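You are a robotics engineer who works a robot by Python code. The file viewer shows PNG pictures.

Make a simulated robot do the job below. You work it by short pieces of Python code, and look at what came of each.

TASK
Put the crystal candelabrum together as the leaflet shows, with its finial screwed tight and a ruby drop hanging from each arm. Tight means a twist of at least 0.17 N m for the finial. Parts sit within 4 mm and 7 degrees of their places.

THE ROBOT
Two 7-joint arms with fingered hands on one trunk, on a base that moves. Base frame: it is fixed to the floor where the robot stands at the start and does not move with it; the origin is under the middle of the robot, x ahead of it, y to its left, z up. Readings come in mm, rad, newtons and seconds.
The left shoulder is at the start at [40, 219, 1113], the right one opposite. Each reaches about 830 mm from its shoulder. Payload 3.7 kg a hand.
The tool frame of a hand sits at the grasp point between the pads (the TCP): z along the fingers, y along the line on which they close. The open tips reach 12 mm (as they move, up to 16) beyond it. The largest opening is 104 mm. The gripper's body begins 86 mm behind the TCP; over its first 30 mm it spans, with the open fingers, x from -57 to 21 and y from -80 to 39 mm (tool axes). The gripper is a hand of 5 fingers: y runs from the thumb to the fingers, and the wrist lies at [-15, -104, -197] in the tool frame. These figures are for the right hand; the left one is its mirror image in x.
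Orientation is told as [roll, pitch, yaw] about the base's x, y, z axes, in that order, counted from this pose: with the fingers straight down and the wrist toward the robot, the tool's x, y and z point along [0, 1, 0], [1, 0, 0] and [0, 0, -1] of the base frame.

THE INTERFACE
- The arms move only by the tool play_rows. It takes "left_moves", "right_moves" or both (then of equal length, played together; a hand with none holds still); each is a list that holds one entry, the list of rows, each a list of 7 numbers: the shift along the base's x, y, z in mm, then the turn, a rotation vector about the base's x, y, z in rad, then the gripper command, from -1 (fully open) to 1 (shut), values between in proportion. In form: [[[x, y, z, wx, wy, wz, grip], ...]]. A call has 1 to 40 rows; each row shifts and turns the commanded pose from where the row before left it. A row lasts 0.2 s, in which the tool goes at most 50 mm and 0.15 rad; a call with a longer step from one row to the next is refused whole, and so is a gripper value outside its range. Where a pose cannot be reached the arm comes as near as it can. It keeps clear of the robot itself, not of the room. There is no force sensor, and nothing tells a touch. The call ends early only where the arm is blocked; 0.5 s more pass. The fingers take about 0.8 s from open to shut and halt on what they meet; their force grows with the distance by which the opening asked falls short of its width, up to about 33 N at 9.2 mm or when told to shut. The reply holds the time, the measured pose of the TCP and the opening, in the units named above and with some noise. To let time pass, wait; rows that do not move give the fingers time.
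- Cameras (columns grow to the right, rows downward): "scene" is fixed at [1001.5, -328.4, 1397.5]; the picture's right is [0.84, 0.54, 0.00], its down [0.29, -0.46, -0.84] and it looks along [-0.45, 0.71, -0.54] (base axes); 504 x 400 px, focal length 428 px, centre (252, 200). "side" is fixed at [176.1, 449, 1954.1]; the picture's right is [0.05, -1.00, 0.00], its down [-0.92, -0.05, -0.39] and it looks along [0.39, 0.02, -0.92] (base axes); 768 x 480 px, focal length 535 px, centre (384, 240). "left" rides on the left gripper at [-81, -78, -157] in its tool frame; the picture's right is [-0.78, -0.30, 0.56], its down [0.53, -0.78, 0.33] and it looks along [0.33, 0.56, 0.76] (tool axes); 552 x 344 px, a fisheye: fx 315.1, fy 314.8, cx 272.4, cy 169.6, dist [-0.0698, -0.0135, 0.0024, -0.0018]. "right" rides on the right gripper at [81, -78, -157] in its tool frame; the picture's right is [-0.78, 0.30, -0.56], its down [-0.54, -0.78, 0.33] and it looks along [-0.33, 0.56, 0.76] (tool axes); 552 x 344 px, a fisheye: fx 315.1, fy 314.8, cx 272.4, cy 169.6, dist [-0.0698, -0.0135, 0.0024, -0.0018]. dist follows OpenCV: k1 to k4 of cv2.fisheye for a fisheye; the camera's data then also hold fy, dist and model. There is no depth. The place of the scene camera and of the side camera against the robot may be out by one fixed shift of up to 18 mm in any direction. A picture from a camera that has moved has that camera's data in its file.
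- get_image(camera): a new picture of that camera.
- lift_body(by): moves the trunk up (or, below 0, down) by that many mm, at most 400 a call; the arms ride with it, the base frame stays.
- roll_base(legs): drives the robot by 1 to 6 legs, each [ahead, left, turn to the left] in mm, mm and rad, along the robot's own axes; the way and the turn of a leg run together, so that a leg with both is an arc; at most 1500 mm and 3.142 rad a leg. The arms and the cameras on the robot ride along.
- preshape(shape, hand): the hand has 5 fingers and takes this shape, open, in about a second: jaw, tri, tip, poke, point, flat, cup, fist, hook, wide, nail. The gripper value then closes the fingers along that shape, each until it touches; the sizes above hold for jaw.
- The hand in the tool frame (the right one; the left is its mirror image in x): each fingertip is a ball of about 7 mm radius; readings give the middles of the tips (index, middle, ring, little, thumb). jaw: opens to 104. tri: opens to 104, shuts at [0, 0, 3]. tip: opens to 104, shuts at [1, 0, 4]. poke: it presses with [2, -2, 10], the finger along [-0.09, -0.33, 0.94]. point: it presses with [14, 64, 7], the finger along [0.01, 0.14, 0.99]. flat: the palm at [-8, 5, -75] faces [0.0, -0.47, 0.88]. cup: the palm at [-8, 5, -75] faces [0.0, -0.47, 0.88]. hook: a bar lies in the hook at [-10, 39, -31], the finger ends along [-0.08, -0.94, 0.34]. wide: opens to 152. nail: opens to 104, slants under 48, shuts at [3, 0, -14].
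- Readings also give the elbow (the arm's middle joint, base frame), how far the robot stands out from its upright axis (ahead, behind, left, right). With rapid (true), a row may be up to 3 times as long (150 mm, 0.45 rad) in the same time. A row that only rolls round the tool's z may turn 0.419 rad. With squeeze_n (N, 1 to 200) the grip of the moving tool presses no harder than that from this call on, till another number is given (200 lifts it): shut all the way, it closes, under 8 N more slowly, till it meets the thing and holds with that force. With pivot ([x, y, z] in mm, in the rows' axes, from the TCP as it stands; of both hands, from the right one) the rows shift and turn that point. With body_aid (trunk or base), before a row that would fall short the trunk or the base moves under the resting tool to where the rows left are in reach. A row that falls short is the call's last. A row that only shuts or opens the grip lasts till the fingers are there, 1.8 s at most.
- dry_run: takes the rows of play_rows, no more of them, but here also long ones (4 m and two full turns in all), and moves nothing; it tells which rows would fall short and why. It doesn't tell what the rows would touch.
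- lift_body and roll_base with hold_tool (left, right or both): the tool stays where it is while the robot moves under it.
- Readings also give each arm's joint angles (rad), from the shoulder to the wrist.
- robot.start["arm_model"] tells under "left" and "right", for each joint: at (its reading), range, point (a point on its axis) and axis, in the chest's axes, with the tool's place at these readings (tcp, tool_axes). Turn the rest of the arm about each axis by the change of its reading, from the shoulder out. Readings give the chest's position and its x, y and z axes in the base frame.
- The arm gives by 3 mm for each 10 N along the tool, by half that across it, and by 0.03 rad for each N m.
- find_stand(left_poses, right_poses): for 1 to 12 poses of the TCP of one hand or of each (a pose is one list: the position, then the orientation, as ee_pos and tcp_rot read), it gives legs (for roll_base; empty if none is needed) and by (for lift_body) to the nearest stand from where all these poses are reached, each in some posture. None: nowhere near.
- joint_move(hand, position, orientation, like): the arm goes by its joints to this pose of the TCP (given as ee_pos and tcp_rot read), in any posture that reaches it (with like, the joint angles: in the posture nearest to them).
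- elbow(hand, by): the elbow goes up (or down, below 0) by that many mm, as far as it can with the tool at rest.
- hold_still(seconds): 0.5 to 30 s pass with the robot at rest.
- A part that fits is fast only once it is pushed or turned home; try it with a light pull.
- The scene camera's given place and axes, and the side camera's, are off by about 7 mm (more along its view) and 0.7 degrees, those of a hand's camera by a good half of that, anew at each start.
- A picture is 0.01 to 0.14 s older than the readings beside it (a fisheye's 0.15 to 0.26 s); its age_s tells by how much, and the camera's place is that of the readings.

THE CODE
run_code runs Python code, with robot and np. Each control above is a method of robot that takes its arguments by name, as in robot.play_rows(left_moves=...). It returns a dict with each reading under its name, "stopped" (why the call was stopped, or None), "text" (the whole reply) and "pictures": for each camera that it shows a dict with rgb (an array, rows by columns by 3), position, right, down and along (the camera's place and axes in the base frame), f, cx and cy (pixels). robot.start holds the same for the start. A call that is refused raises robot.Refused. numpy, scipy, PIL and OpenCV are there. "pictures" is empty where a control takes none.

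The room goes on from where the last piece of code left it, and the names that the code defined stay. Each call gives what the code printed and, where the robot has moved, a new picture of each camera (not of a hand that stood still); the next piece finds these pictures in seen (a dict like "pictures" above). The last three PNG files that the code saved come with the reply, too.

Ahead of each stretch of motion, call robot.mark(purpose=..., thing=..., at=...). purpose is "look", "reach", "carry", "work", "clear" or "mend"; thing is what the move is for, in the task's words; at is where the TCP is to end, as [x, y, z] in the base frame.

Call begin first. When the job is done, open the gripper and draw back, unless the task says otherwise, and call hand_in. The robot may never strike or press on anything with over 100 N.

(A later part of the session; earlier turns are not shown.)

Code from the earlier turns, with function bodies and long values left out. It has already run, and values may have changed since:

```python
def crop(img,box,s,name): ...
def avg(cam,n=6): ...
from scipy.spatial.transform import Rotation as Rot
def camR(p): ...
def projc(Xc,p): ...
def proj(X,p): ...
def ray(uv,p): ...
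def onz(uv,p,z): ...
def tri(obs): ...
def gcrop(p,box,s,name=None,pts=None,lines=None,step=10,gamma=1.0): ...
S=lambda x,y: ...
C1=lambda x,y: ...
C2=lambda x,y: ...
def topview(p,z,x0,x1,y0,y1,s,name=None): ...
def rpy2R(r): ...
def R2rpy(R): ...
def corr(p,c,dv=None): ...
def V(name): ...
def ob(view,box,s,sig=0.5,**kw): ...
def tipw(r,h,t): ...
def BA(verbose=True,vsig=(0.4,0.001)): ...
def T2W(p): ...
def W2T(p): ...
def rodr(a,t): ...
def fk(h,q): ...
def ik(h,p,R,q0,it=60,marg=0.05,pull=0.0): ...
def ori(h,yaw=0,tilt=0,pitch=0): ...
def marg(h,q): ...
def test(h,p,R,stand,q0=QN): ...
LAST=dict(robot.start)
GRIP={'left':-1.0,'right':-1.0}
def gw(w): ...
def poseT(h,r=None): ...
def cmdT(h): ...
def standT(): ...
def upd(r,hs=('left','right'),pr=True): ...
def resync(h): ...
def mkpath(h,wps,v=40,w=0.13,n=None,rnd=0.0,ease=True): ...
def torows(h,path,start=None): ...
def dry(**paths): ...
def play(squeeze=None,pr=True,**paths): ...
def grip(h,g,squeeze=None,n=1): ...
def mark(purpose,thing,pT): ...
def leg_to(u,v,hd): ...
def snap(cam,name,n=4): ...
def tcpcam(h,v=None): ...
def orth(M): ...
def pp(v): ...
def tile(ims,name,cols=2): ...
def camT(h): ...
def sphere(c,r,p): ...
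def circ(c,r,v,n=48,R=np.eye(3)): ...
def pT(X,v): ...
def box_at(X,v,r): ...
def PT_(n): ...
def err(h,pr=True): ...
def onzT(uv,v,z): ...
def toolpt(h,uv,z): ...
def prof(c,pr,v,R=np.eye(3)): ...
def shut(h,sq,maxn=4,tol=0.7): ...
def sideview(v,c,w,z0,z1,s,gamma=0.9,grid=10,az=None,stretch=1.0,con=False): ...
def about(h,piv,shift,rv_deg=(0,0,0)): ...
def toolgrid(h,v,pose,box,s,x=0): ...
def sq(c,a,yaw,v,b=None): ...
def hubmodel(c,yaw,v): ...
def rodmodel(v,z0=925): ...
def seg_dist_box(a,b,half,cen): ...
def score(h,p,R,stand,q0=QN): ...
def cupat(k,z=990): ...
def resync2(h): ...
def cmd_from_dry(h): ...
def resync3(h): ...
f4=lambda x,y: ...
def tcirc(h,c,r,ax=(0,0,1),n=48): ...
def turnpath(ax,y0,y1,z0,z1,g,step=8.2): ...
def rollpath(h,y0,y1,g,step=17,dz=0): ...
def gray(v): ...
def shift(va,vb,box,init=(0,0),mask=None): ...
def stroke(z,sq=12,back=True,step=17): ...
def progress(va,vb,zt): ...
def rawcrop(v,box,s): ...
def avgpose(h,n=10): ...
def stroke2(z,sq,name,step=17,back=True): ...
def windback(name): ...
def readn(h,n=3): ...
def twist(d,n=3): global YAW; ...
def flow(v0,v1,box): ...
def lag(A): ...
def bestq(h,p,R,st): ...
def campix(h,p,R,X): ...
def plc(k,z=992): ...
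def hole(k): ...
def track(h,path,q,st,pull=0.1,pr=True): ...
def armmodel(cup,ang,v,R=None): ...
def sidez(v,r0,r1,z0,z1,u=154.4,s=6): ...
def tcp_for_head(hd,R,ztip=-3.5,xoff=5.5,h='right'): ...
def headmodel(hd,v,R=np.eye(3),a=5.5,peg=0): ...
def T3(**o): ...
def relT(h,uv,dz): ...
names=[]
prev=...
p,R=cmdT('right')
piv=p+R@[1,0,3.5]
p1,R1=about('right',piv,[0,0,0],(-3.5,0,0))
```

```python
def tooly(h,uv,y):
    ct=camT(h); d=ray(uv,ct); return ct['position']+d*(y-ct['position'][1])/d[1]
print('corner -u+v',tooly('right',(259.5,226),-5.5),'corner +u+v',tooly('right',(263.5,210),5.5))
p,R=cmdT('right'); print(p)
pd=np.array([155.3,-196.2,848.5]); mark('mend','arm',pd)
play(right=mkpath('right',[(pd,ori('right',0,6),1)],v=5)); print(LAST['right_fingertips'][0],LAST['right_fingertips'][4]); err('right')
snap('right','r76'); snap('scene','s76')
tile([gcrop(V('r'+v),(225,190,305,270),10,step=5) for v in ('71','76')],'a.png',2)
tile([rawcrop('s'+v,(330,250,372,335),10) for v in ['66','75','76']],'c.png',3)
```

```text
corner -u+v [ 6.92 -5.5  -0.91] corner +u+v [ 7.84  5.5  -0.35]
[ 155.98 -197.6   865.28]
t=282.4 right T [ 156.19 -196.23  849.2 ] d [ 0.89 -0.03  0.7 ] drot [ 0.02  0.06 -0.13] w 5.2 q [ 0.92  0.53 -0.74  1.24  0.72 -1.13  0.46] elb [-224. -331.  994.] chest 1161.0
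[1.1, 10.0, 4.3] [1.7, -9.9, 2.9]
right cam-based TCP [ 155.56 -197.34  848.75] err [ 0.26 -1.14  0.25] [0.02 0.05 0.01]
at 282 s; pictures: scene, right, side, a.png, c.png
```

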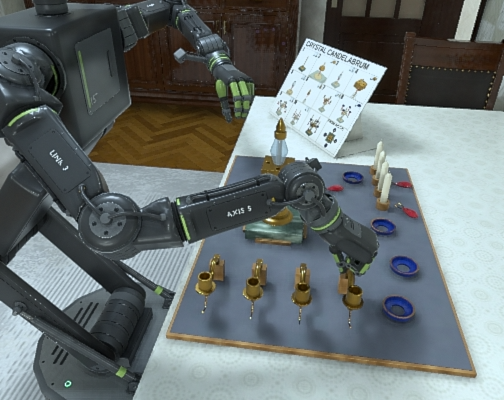

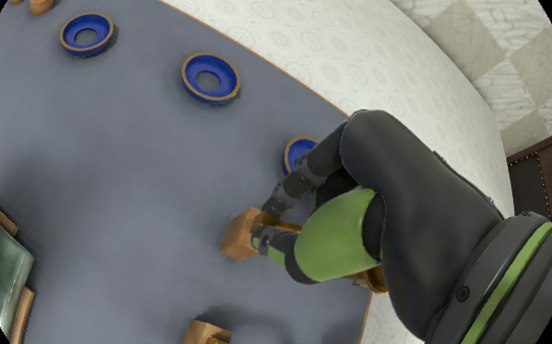

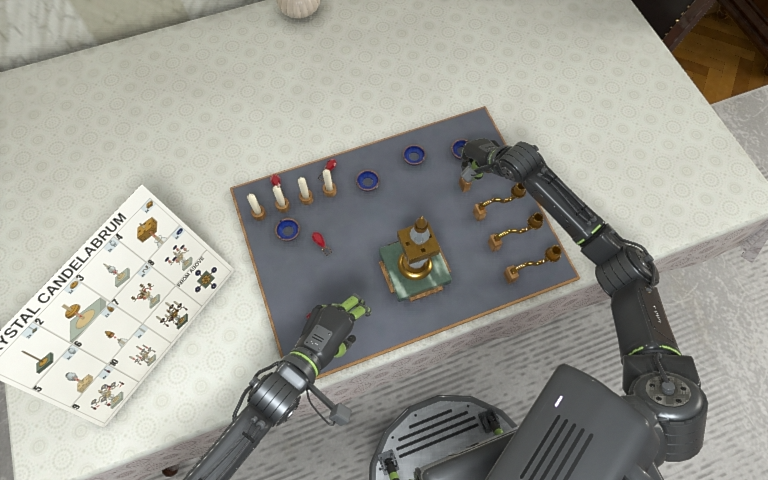

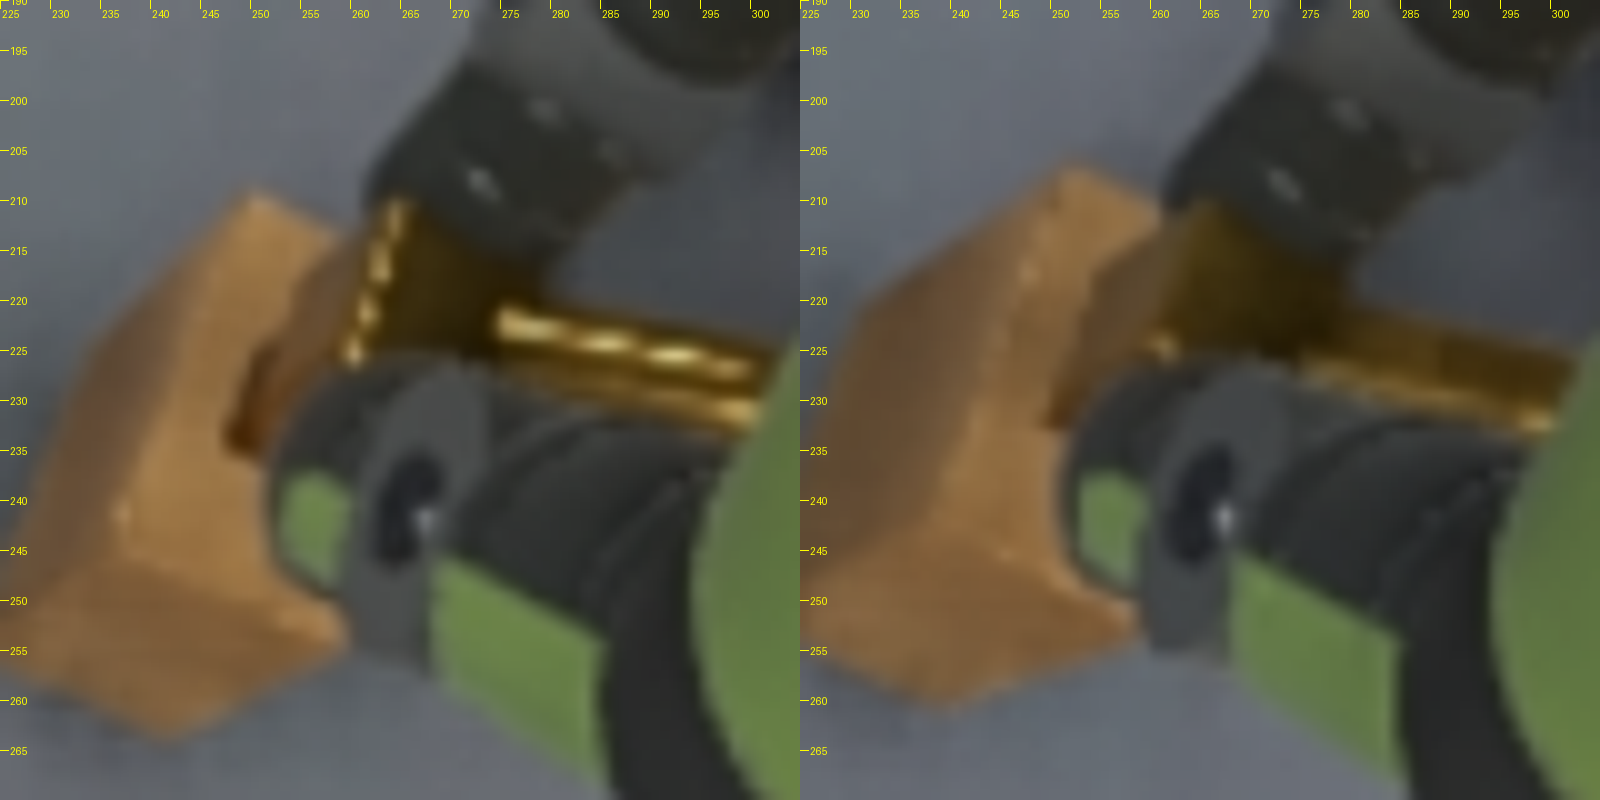

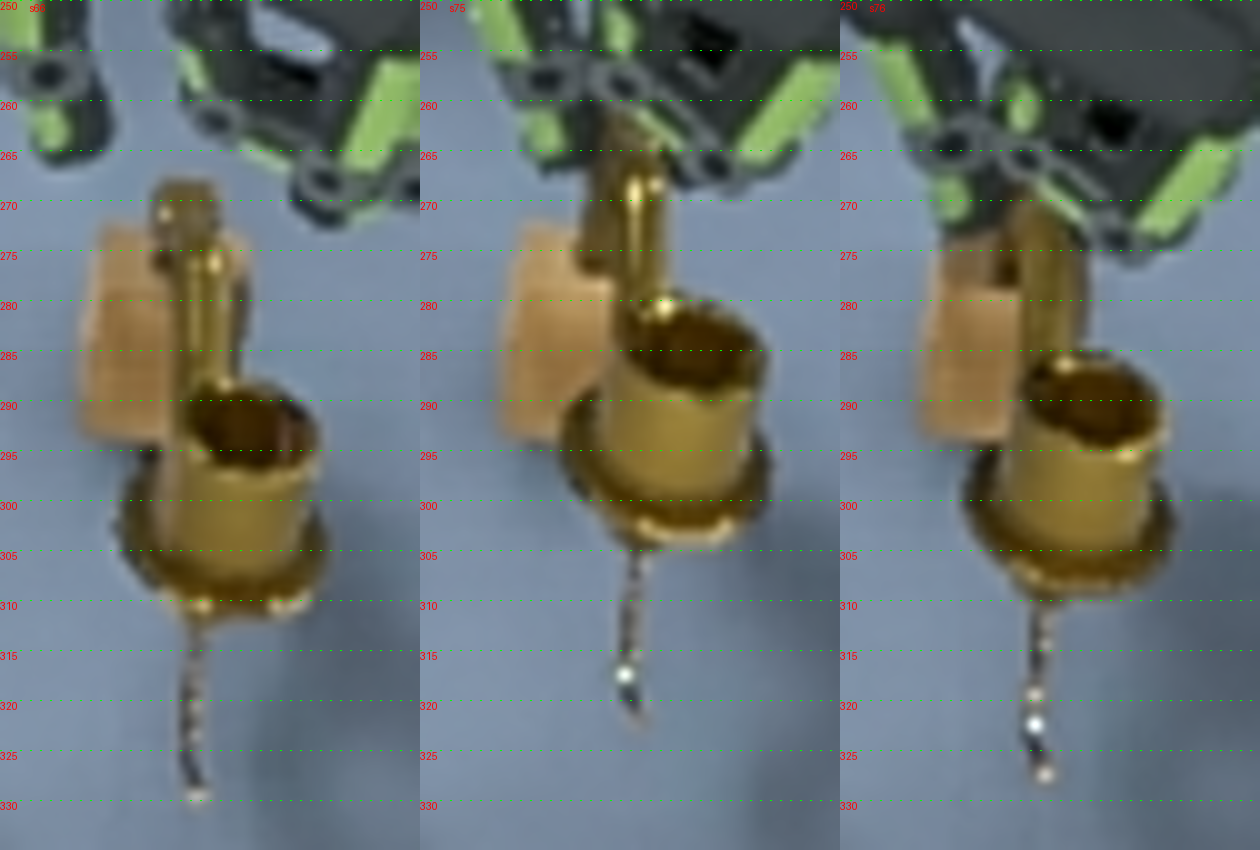

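```python
hd4=np.array([155.3,-195.1,849.0]); Rt=ori('right',0,-6)
pt=hd4+[0.3,-18+0.4,6.2]; mark('mend','arm',pt)
p,R=cmdT('right'); play(right=[(p,R,gw(20))],pr=False)
play(right=mkpath('right',[(p+[0,-4,22],ori('right',0,2),gw(40)),(pt+[0,0,30],Rt,gw(50))],v=16,rnd=0.4),pr=False)
r=robot.preshape(shape='tri',hand='right'); GRIP['right']=-1; LAST.update({k:v for k,v in r.items() if k!='pictures'})
play(right=mkpath('right',[(pt+[0,0,16],Rt,gw(26))],n=4)); print(LAST['right_fingertips'])
snap('right','r77'); snap('scene','s77')
TUBE=np.array([(0,-5),(5.5,-3),(8.5,-1.5),(13.5,1.7),(18.5,4.4),(24,6),(29,5.3),(35,2),(47,-8),(58,-19),(70,-25)],float)
def tubemodel(hd,v,R=np.eye(3)): return [pT(np.array(hd)+np.array([[0,-r,z] for r,z in TUBE])@R.T,v)]
b=box_at(hd4+[0,-15,0],'r77',50)
tile([gcrop(V('r77'),b,8,lines=headmodel(hd4,'r77')+tubemodel(hd4,'r77')+[sq([154.4,-194.8,832.5],13.8,0,'r77',8.8)]),gcrop(V('r77'),b,8)],'a.png',2)
print(tcpcam('right','r77')[0]-cmdT('right')[0])
```

```text
t=288.1 right T [ 156.96 -212.09  871.3 ] d [1.36 0.61 0.1 ] drot [-0.07  0.   -0.13] w 39.1 q [ 0.99  0.53 -0.82  1.28  0.58 -1.26  0.47] elb [-211. -327. 1010.] chest 1160.9
[[9.4, 25.4, 3.7], [-8.9, 26.2, 3.7], [-24.7, -7.1, -55.2], [-36.5, -8.1, -62.0], [0.5, -24.8, 2.6]]
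[ 0.98 -0.12  0.12]
at 288 s; pictures: scene, right, side, a.png
```

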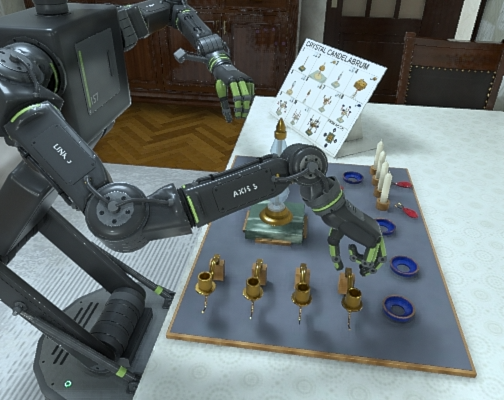

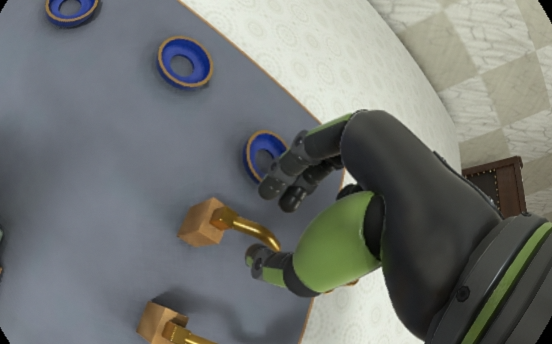

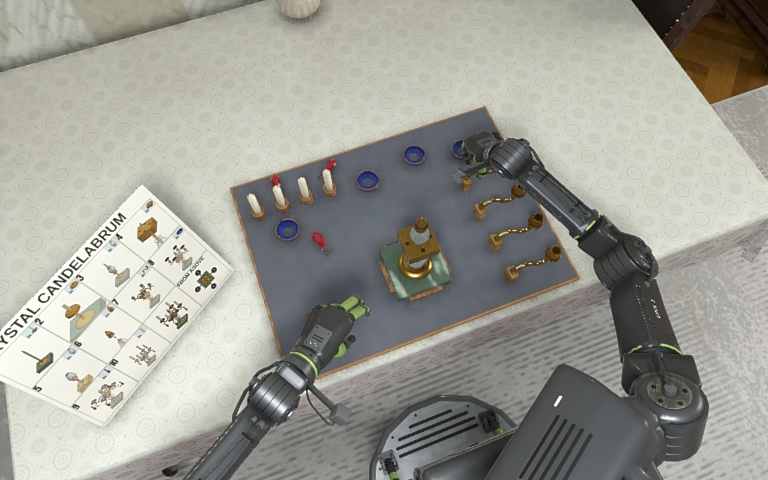

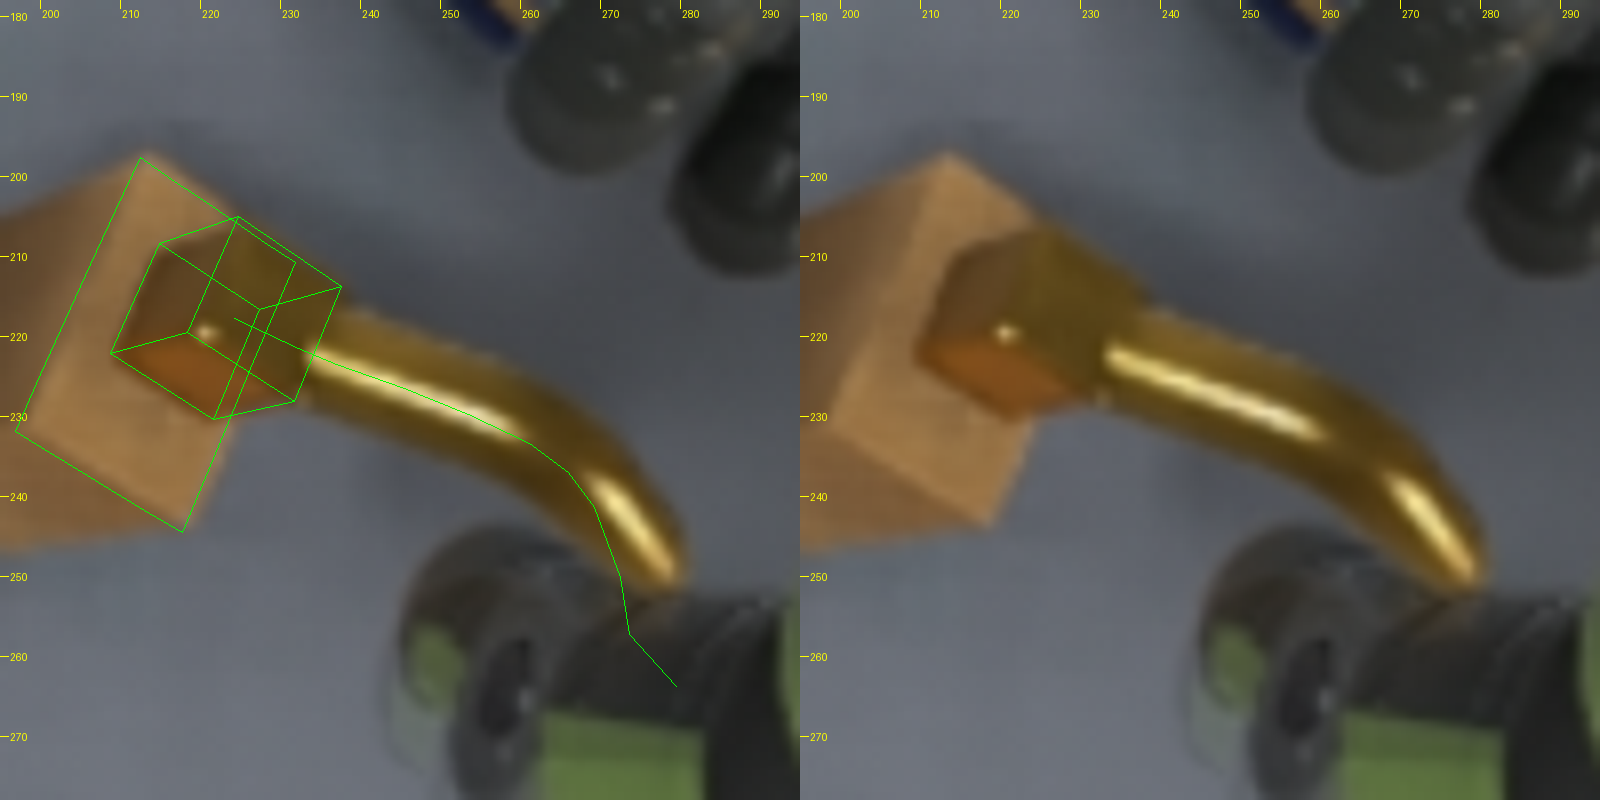

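```python
pt=np.array([154.9,-212.9,855.2])
play(right=mkpath('right',[(pt,Rt,gw(20))],v=8))
shut('right',20); snap('right','r78'); snap('scene','s78')
tile([gcrop(V('r'+v),(195,175,395,320),5) for v in ('78',)],'a.png',1)
tile([rawcrop('s'+v,(330,250,372,335),10) for v in ['77','78']],'c.png',2)
```

```text
t=289.6 right T [ 155.58 -212.23  855.5 ] d [0.68 0.67 0.3 ] drot [-0.07  0.11 -0.13] w 21.1 q [ 0.97  0.52 -0.83  1.26  0.56 -1.23  0.48] elb [-215. -328. 1003.] chest 1160.9
widths [4.2, 3.5, 3.5] [[8.5, 4.1, 2.7], [-7.8, 7.4, 2.9], [-24.8, -4.5, -63.3], [-36.2, -6.0, -69.3], [1.8, -3.7, 0.8]]
t=292.0 right T [ 157.61 -211.4   858.7 ] d [2.71 1.5  3.5 ] drot [ 0.04 -0.06 -0.02] w 3.5 q [ 0.97  0.52 -0.83  1.26  0.56 -1.23  0.48] elb [-213. -326. 1008.] chest 1162.0
at 292 s; pictures: scene, right, side, a.png, c.png
```

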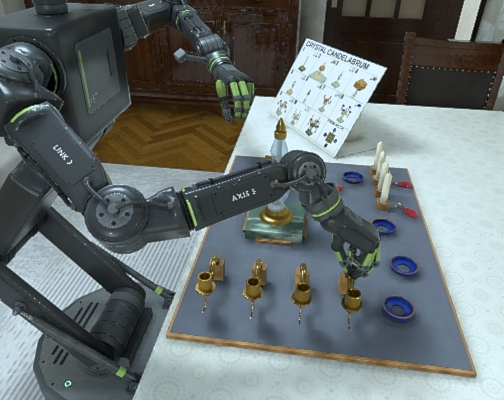

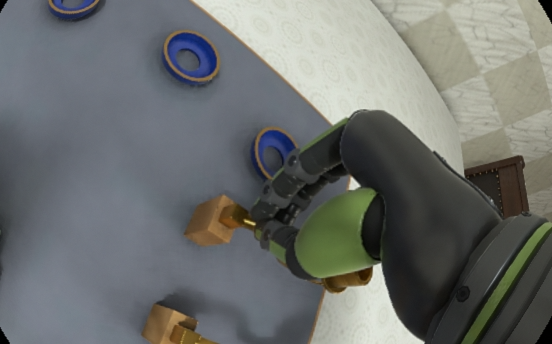

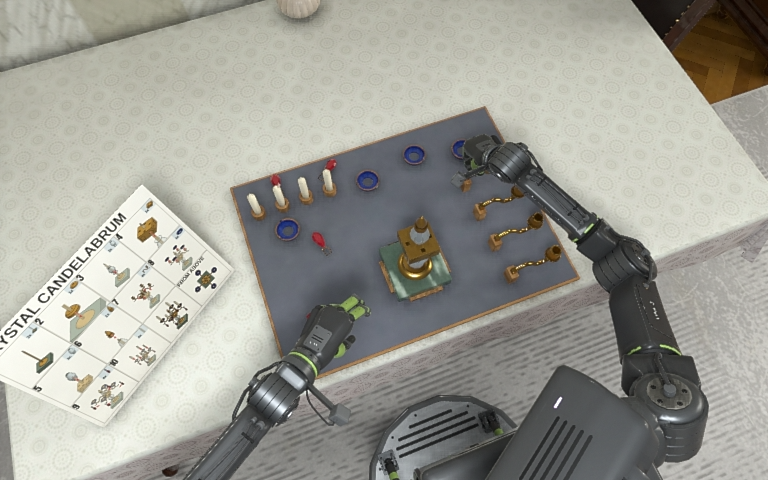

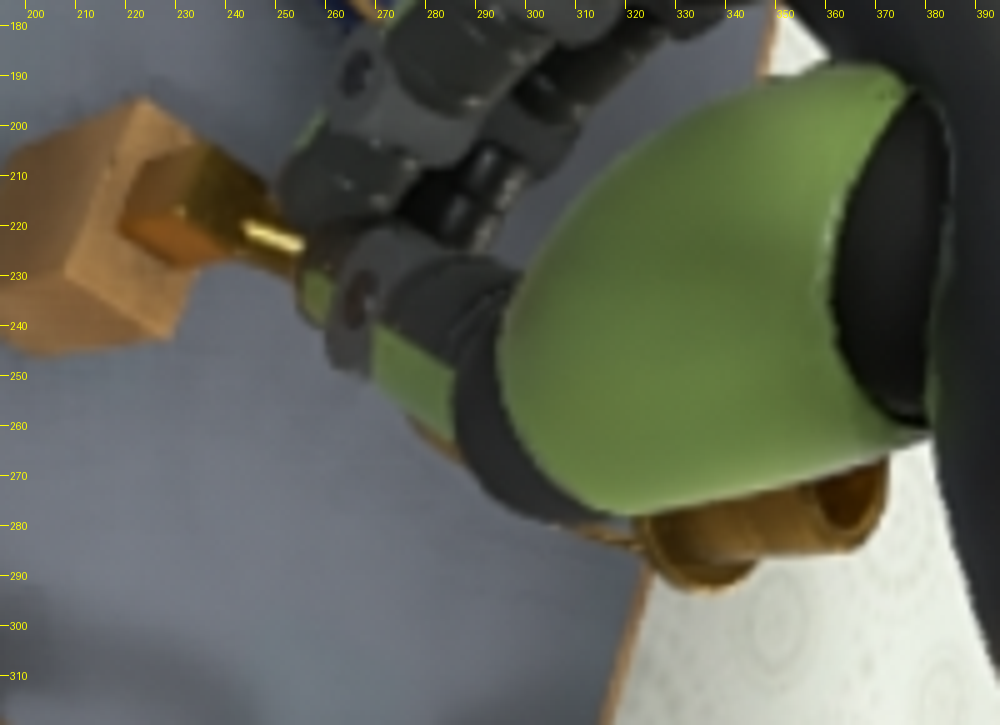

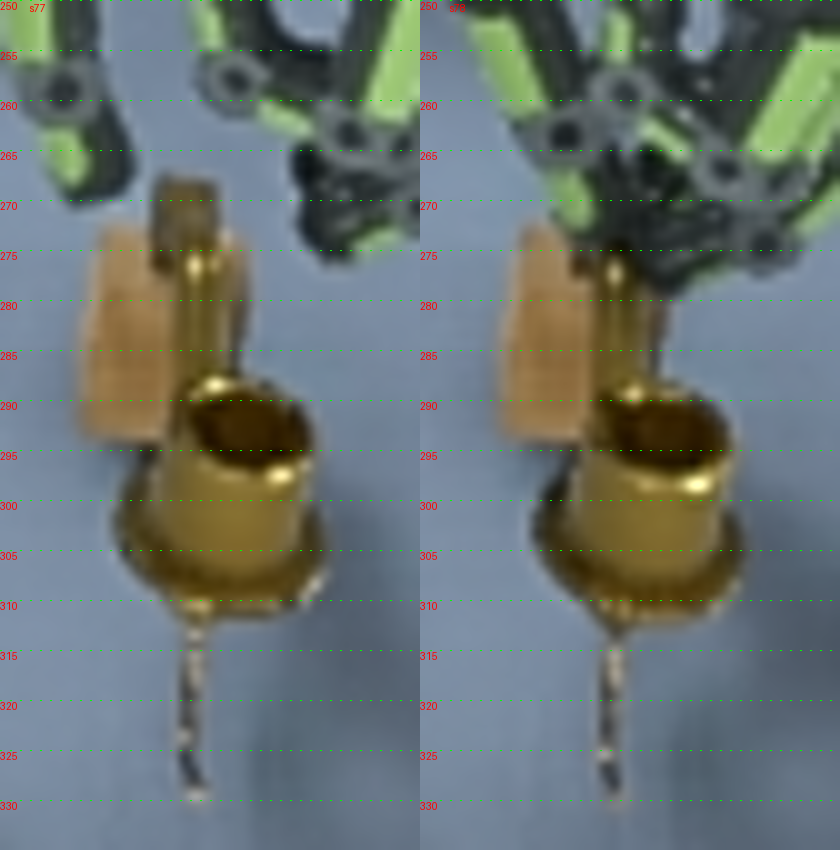

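```python
p,R=cmdT('right'); play(right=[(p,R,gw(20))],pr=False)
pt=np.array([154.9,-214.2,851.3]); mark('mend','arm',pt)
play(right=mkpath('right',[(pt,Rt,gw(20))],n=2))
shut('right',20); snap('right','r79'); snap('scene','s79'); err('right')
tile([gcrop(V('r'+v),(195,175,395,320),5) for v in ('79',)],'a.png',1)
tile([rawcrop('s'+v,(330,250,372,335),10) for v in ['77','78','79']],'c.png',3)
```

```text
t=294.1 right T [ 155.94 -213.82  851.3 ] d [1.04 0.38 0.  ] drot [-0.02  0.17 -0.19] w 19.6 q [ 0.96  0.52 -0.83  1.26  0.56 -1.22  0.48] elb [-214. -327. 1004.] chest 1160.9
widths [5.4, 5.4] [[8.2, 9.0, 4.1], [-9.4, 8.3, 2.8], [-25.5, -5.9, -65.1], [-37.3, -6.2, -70.0], [-0.7, -10.5, 2.1]]
t=296.4 right T [ 155.89 -213.69  851.  ] d [ 0.99  0.51 -0.3 ] drot [ 0.04  0.17 -0.19] w 5.4 q [ 0.96  0.52 -0.83  1.26  0.56 -1.21  0.48] elb [-214. -329. 1001.] chest 1160.9
right cam-based TCP [ 155.99 -213.9   851.59] err [1.09 0.3  0.29] [-0.07  0.01  0.06]
at 296 s; pictures: scene, right, side, a.png, c.png
```

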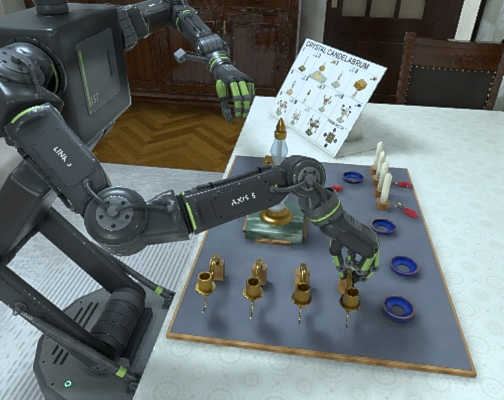

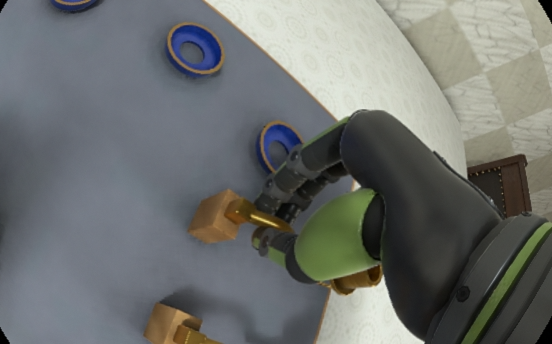

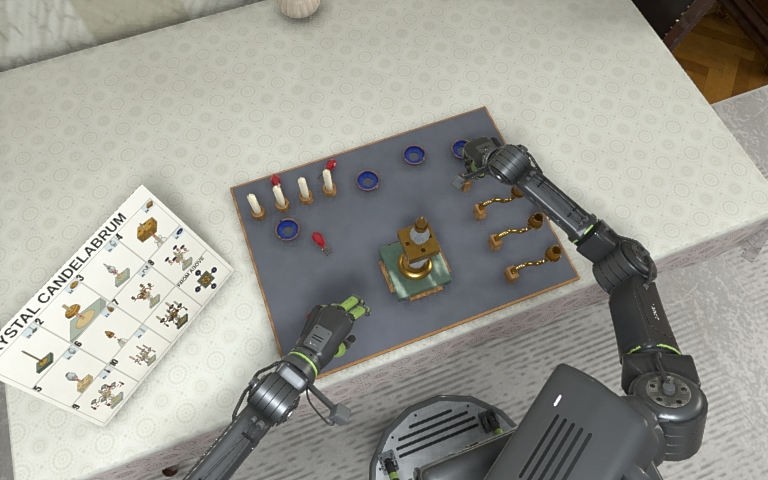

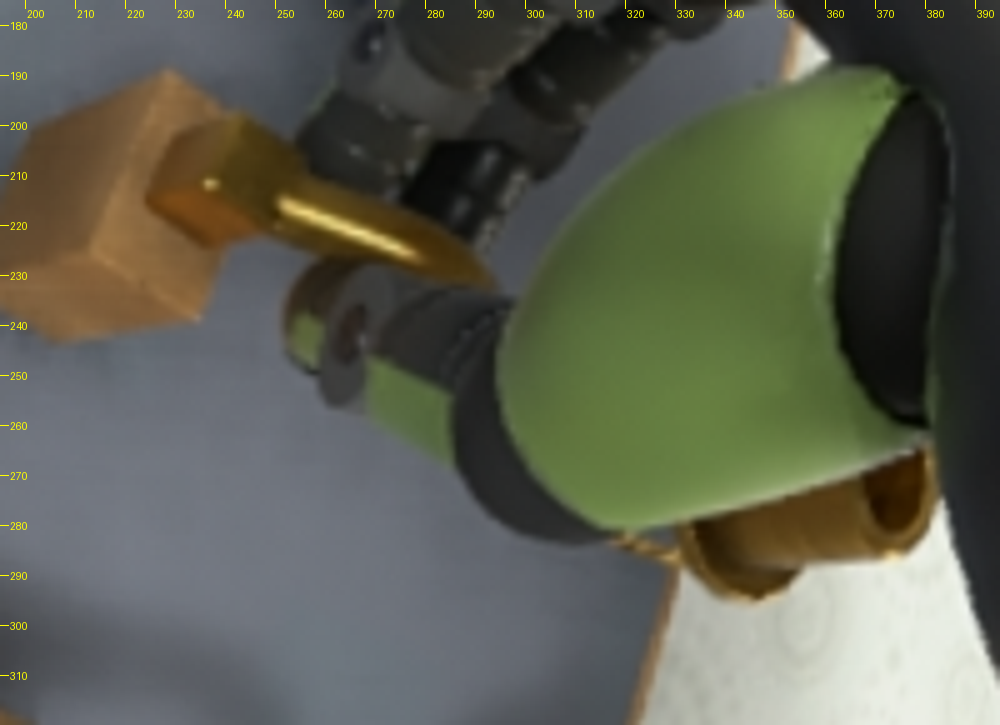

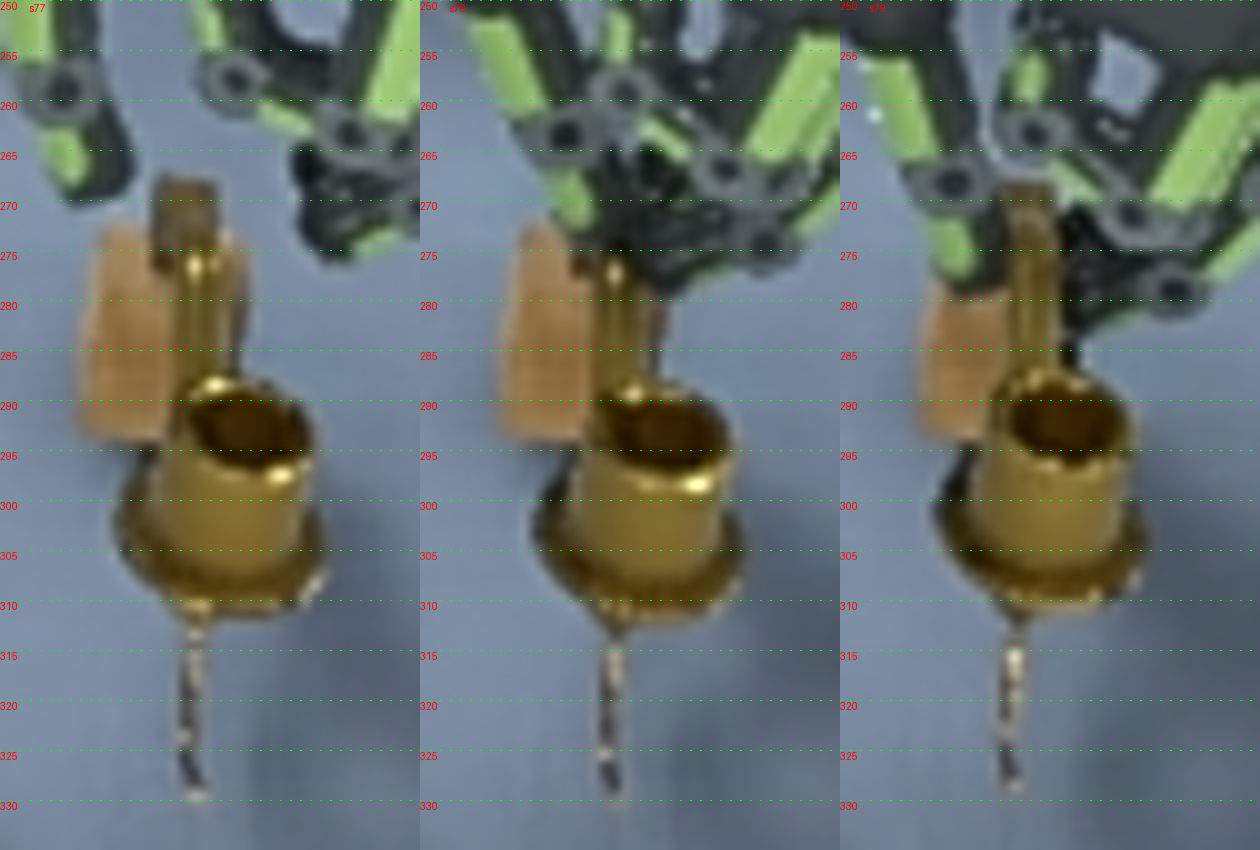

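```python
mark('carry','arm',hole('F')+[19,0,18])
prev='r79'; names=[]
for dz,nm in [(10,'80'),(7,'81')]:
    p,R=cmdT('right'); play(right=mkpath('right',[(p+[0,0,dz],R,1)],n=3)); print(LAST['right_fingertips'][0],LAST['right_fingertips'][1],LAST['right_fingertips'][4])
    snap('right','r'+nm); snap('scene','s'+nm); names.append(nm); f=flow(prev,'r'+nm,(330,278,380,297)); f2=flow(prev,'r'+nm,(236,200,275,228)); print(f,f2); prev='r'+nm
    if f is None or np.abs(f[0]).max()>4: break
tile([gcrop(V('r'+v),(195,175,395,320),4) for v in names],'a.png',2)
tile([rawcrop('s'+v,(330,250,372,335),10) for v in ['79']+names],'c.png',3)
```

```text
t=297.3 right T [ 154.89 -213.01  860.3 ] d [-0.01  1.19 -1.  ] drot [ 0.04  0.11 -0.08] w 5.5 q [ 0.99  0.54 -0.85  1.27  0.59 -1.23  0.49] elb [-214. -332. 1010.] chest 1158.6
[8.2, 9.0, 4.1] [-9.4, 8.3, 2.8] [0.0, -8.8, 2.0]
(array([-0.7 , -0.35], dtype=float32), 0.992) (array([-0.28, -0.14], dtype=float32), 0.982)
t=298.3 right T [ 156.71 -214.07  870.5 ] d [1.81 0.13 2.2 ] drot [ 0.04 -0.   -0.08] w 5.5 q [ 1.    0.54 -0.85  1.28  0.59 -1.25  0.49] elb [-213. -333. 1013.] chest 1158.7
[8.2, 9.0, 4.1] [-9.4, 8.3, 2.8] [0.0, -8.8, 2.0]
(array([-0.5 ,  0.21], dtype=float32), 0.977) (array([0.37, 0.06], dtype=float32), 0.986)
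at 298 s; pictures: scene, right, side, a.png, c.png
```

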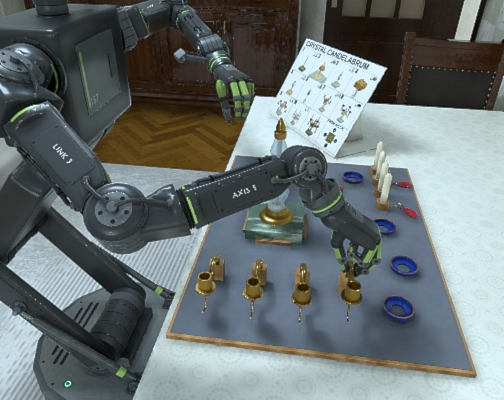

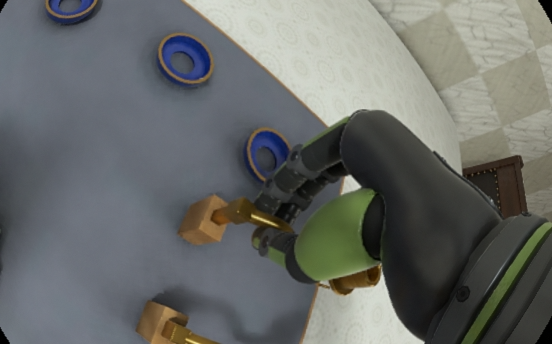

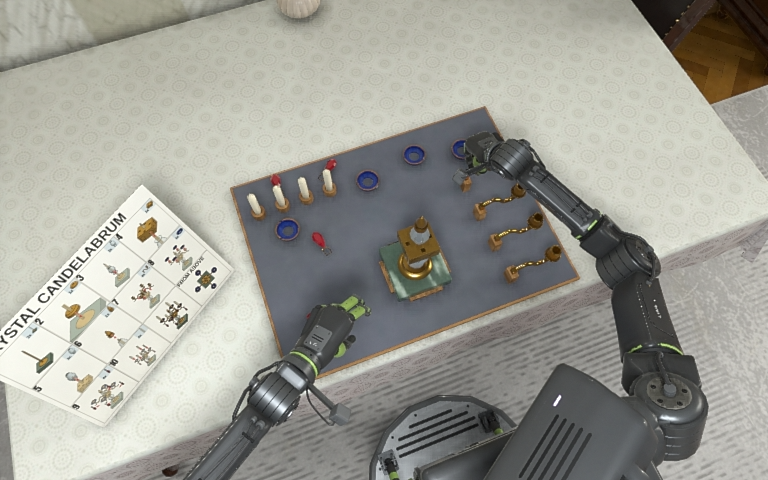

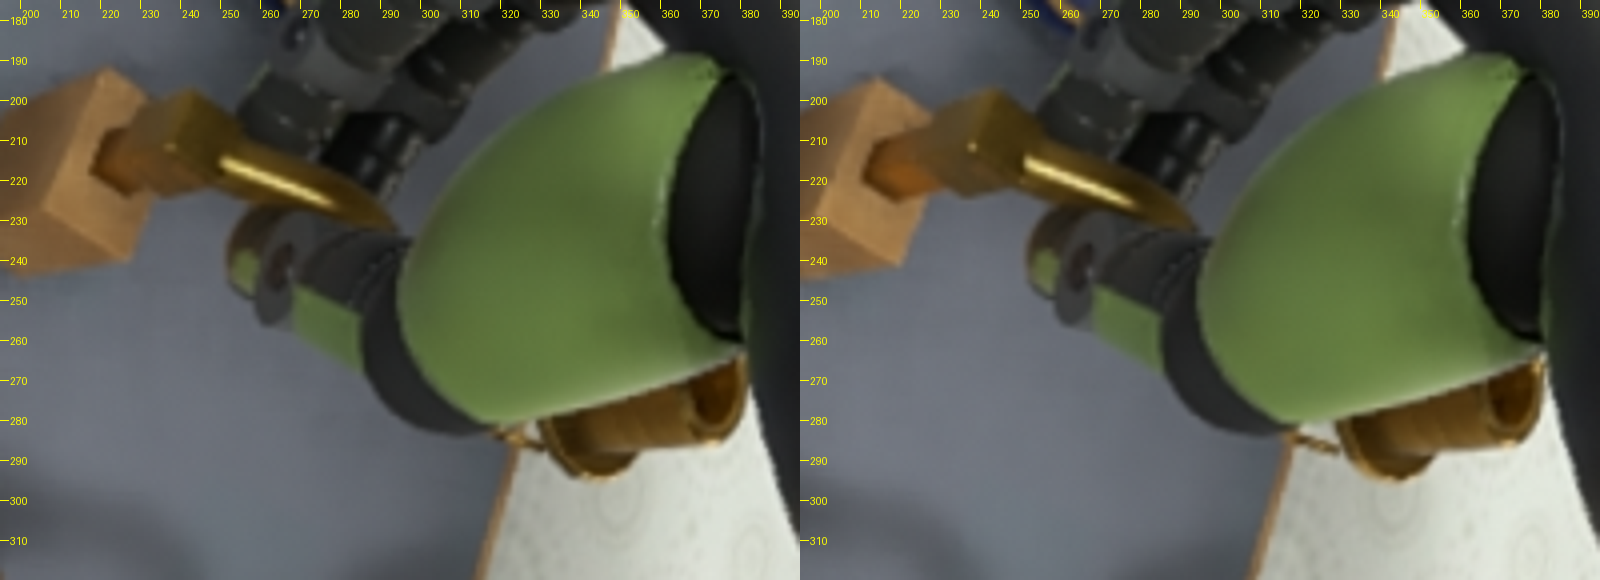

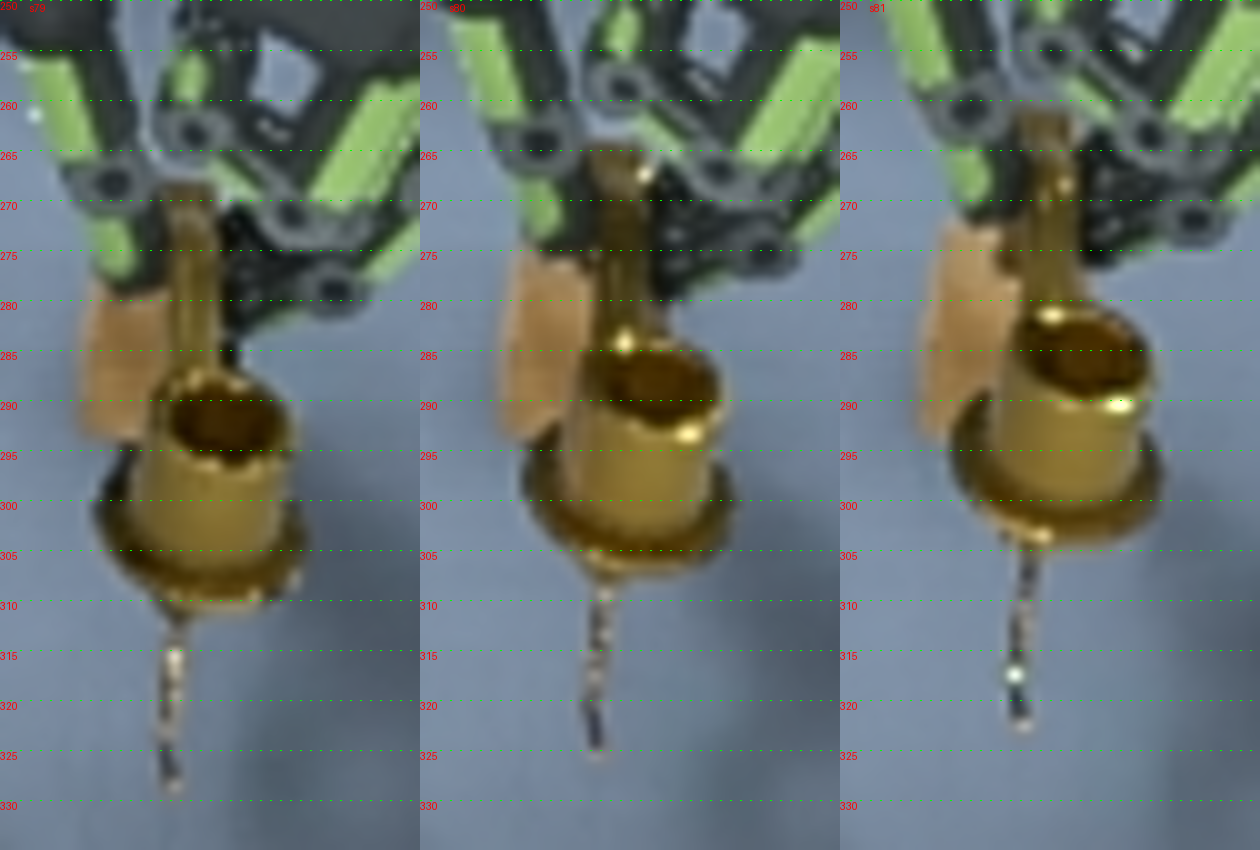

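```python
names=[]
for dz,nm in [(7,'82'),(10,'83')]:
    p,R=cmdT('right'); play(right=mkpath('right',[(p+[0,0,dz],R,1)],n=3)); print(LAST['right_fingertips'][0],LAST['right_fingertips'][1],LAST['right_fingertips'][4])
    snap('right','r'+nm); snap('scene','s'+nm); names.append(nm); f=flow(prev,'r'+nm,(330,278,380,297)); f2=flow(prev,'r'+nm,(236,200,275,228)); print(f,f2); prev='r'+nm
    if f is None or np.abs(f[0]).max()>3: break
tile([gcrop(V('r'+v),(185,175,395,320),4) for v in names],'a.png',2)
tile([rawcrop('s'+v,(330,245,372,330),10) for v in ['81']+names],'c.png',3)
```

```text
t=299.1 right T [ 155.72 -213.83  877.2 ] d [0.82 0.37 1.9 ] drot [ 0.04  0.11 -0.08] w 5.5 q [ 1.01  0.55 -0.84  1.29  0.6  -1.26  0.49] elb [-214. -333. 1014.] chest 1158.7
[8.2, 9.0, 4.1] [-9.4, 8.3, 2.8] [0.0, -8.8, 2.0]
(array([-2.05,  2.03], dtype=float32), 0.991) (array([ 0.6 , -0.19], dtype=float32), 0.983)
t=300.5 right T [ 155.33 -214.2   884.9 ] d [ 0.43 -0.   -0.4 ] drot [ 0.04  0.11 -0.08] w 5.5 q [ 1.02  0.55 -0.84  1.3   0.61 -1.28  0.48] elb [-212. -331. 1019.] chest 1158.7
[8.2, 9.0, 4.1] [-9.4, 8.3, 2.8] [0.0, -8.8, 2.0]
(array([ 0.14, -1.09], dtype=float32), 0.991) (array([0.12, 0.14], dtype=float32), 0.991)
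at 301 s; pictures: scene, right, side, a.png, c.png
```

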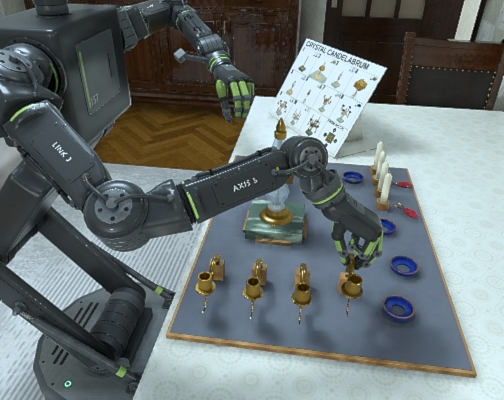

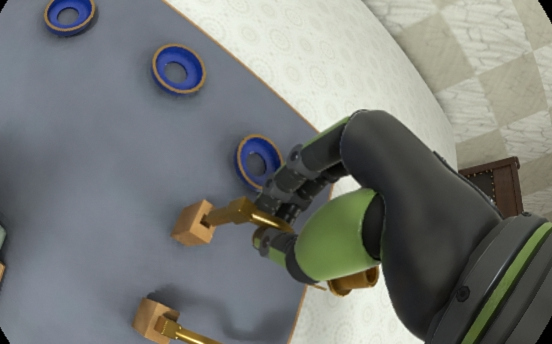

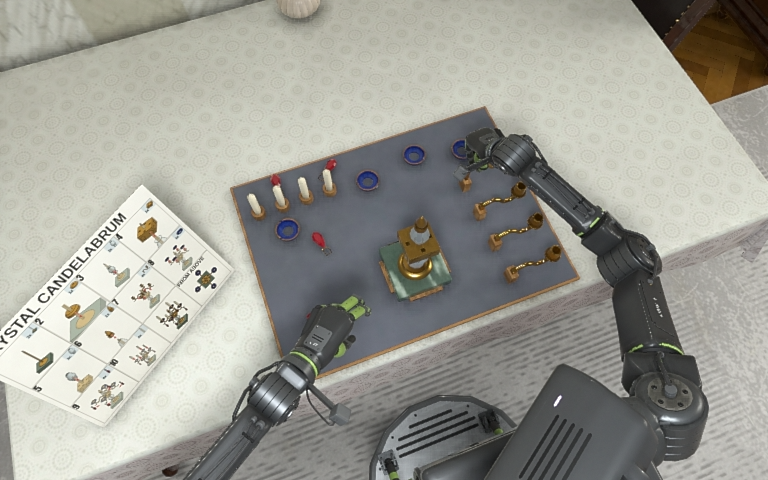

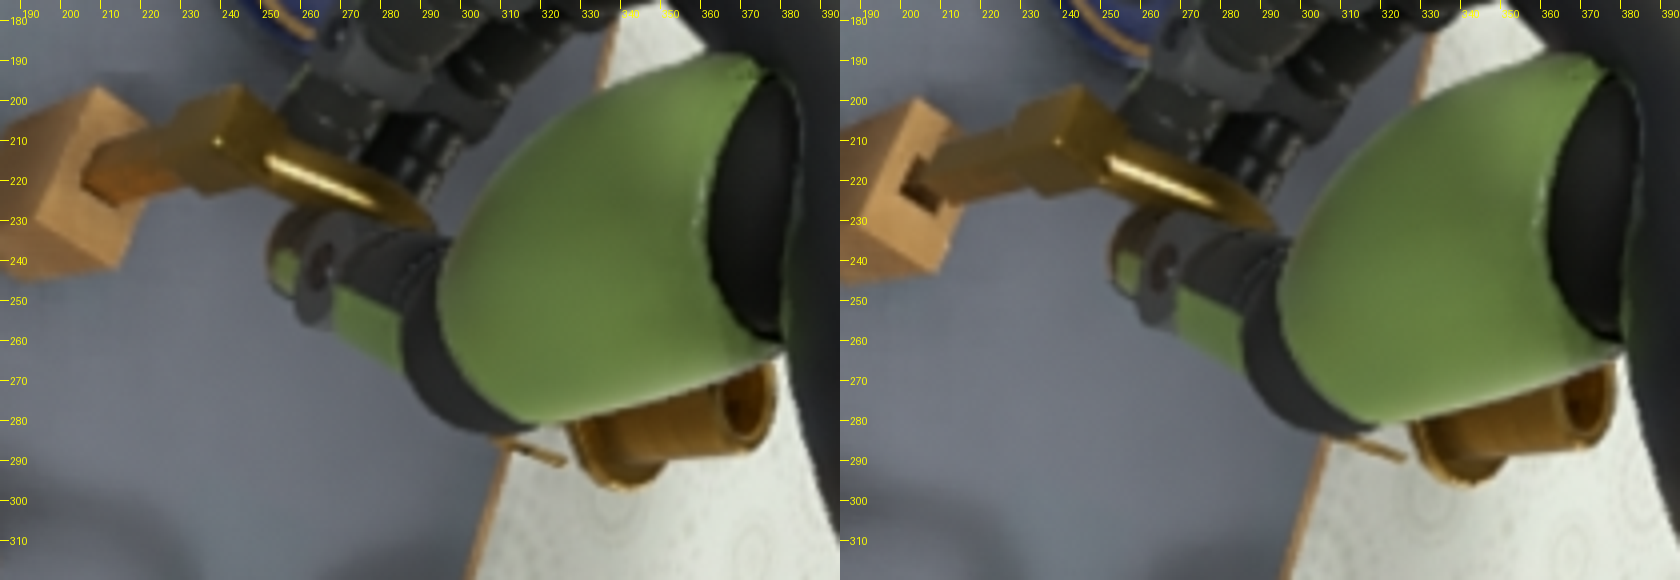

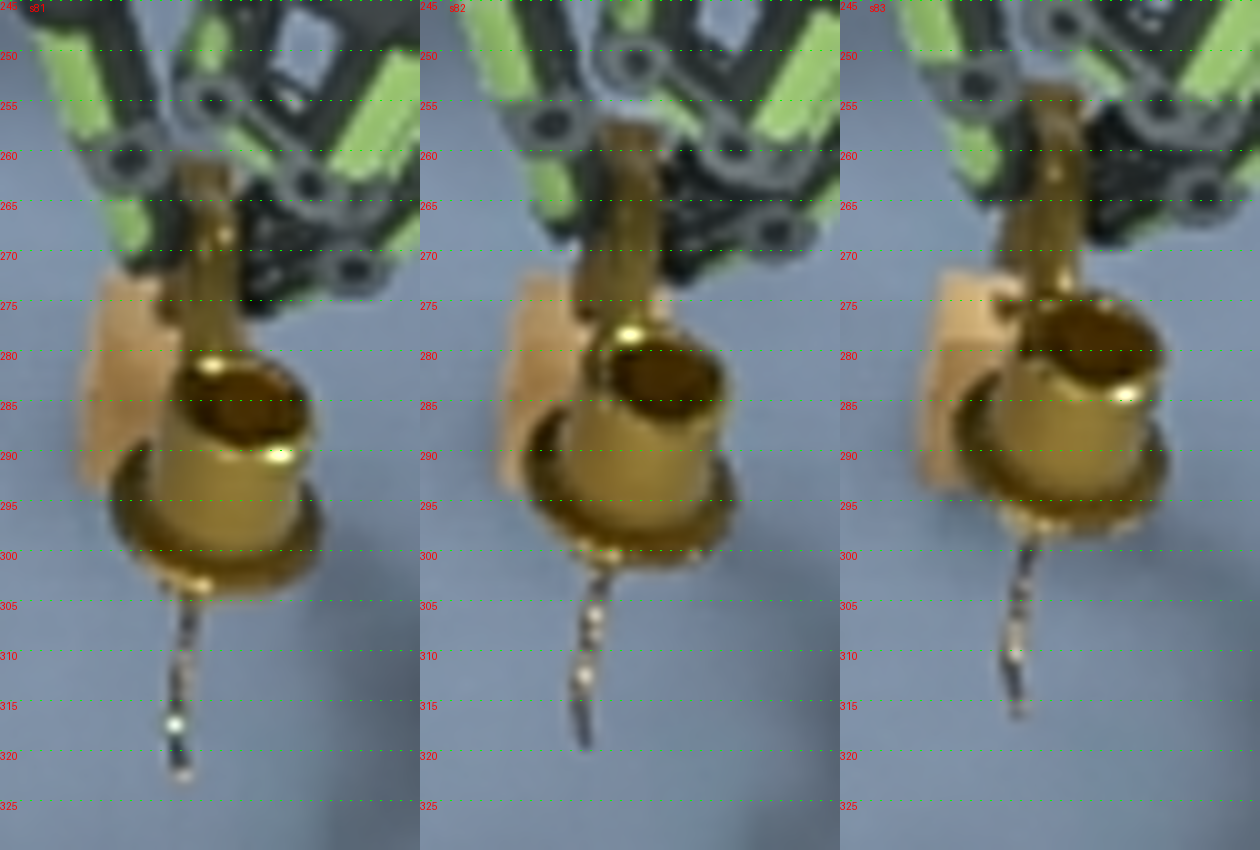

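```python
def boxl(a,z0,z1):
    C=np.array([[a,a,0],[-a,a,0],[-a,-a,0],[a,-a,0],[a,a,0]],float)
    return [C+[0,0,z0],C+[0,0,z1]]+[np.array([c+[0,0,z0],c+[0,0,z1]]) for c in C[:4]]
def cir(c,r,n=36):
    t=np.linspace(0,2*np.pi,n+1); return np.array(c,float)+np.stack([r*np.cos(t),r*np.sin(t),0*t],1)
ARM=boxl(5.5,0,-16)+boxl(4,-16,-42)+[cir([0,-94,29],12.3),cir([0,-94,2],18),np.array([[0,-r,z] for r,z in TUBE]),np.array([[0,-92,-23],[0,-105,-41],[0,-121,-32]],float)]
def armlines(p,R,v): return [pT(np.array(p)+L@R.T,v) for L in ARM]
def armtool(pt_,Rt_,h='right'): return [proj(np.array(pt_)+L@Rt_.T,camT(h)) for L in ARM]
# first guess: arm as it stood in the stand at the grip
p79,R79=tcpcam('right','r79'); Ra=Rot.from_euler('z',-1.5,degrees=True).as_matrix()
AT=[R79.T@(np.array([155.2,-195.3,848.6])-p79),R79.T@Ra]; print(AT[0])
tile([gcrop(V('r83'),(195,185,275,245),11,step=5,lines=armtool(*AT)),gcrop(V('r83'),(195,185,275,245),11,step=5),gcrop(V('r83'),(300,250,380,310),11,step=5,lines=armtool(*AT)),gcrop(V('r83'),(300,250,380,310),11,step=5)],'a.png',2)
```

```text
[18.82 -0.77  1.01]
at 301 s; pictures: a.png
```

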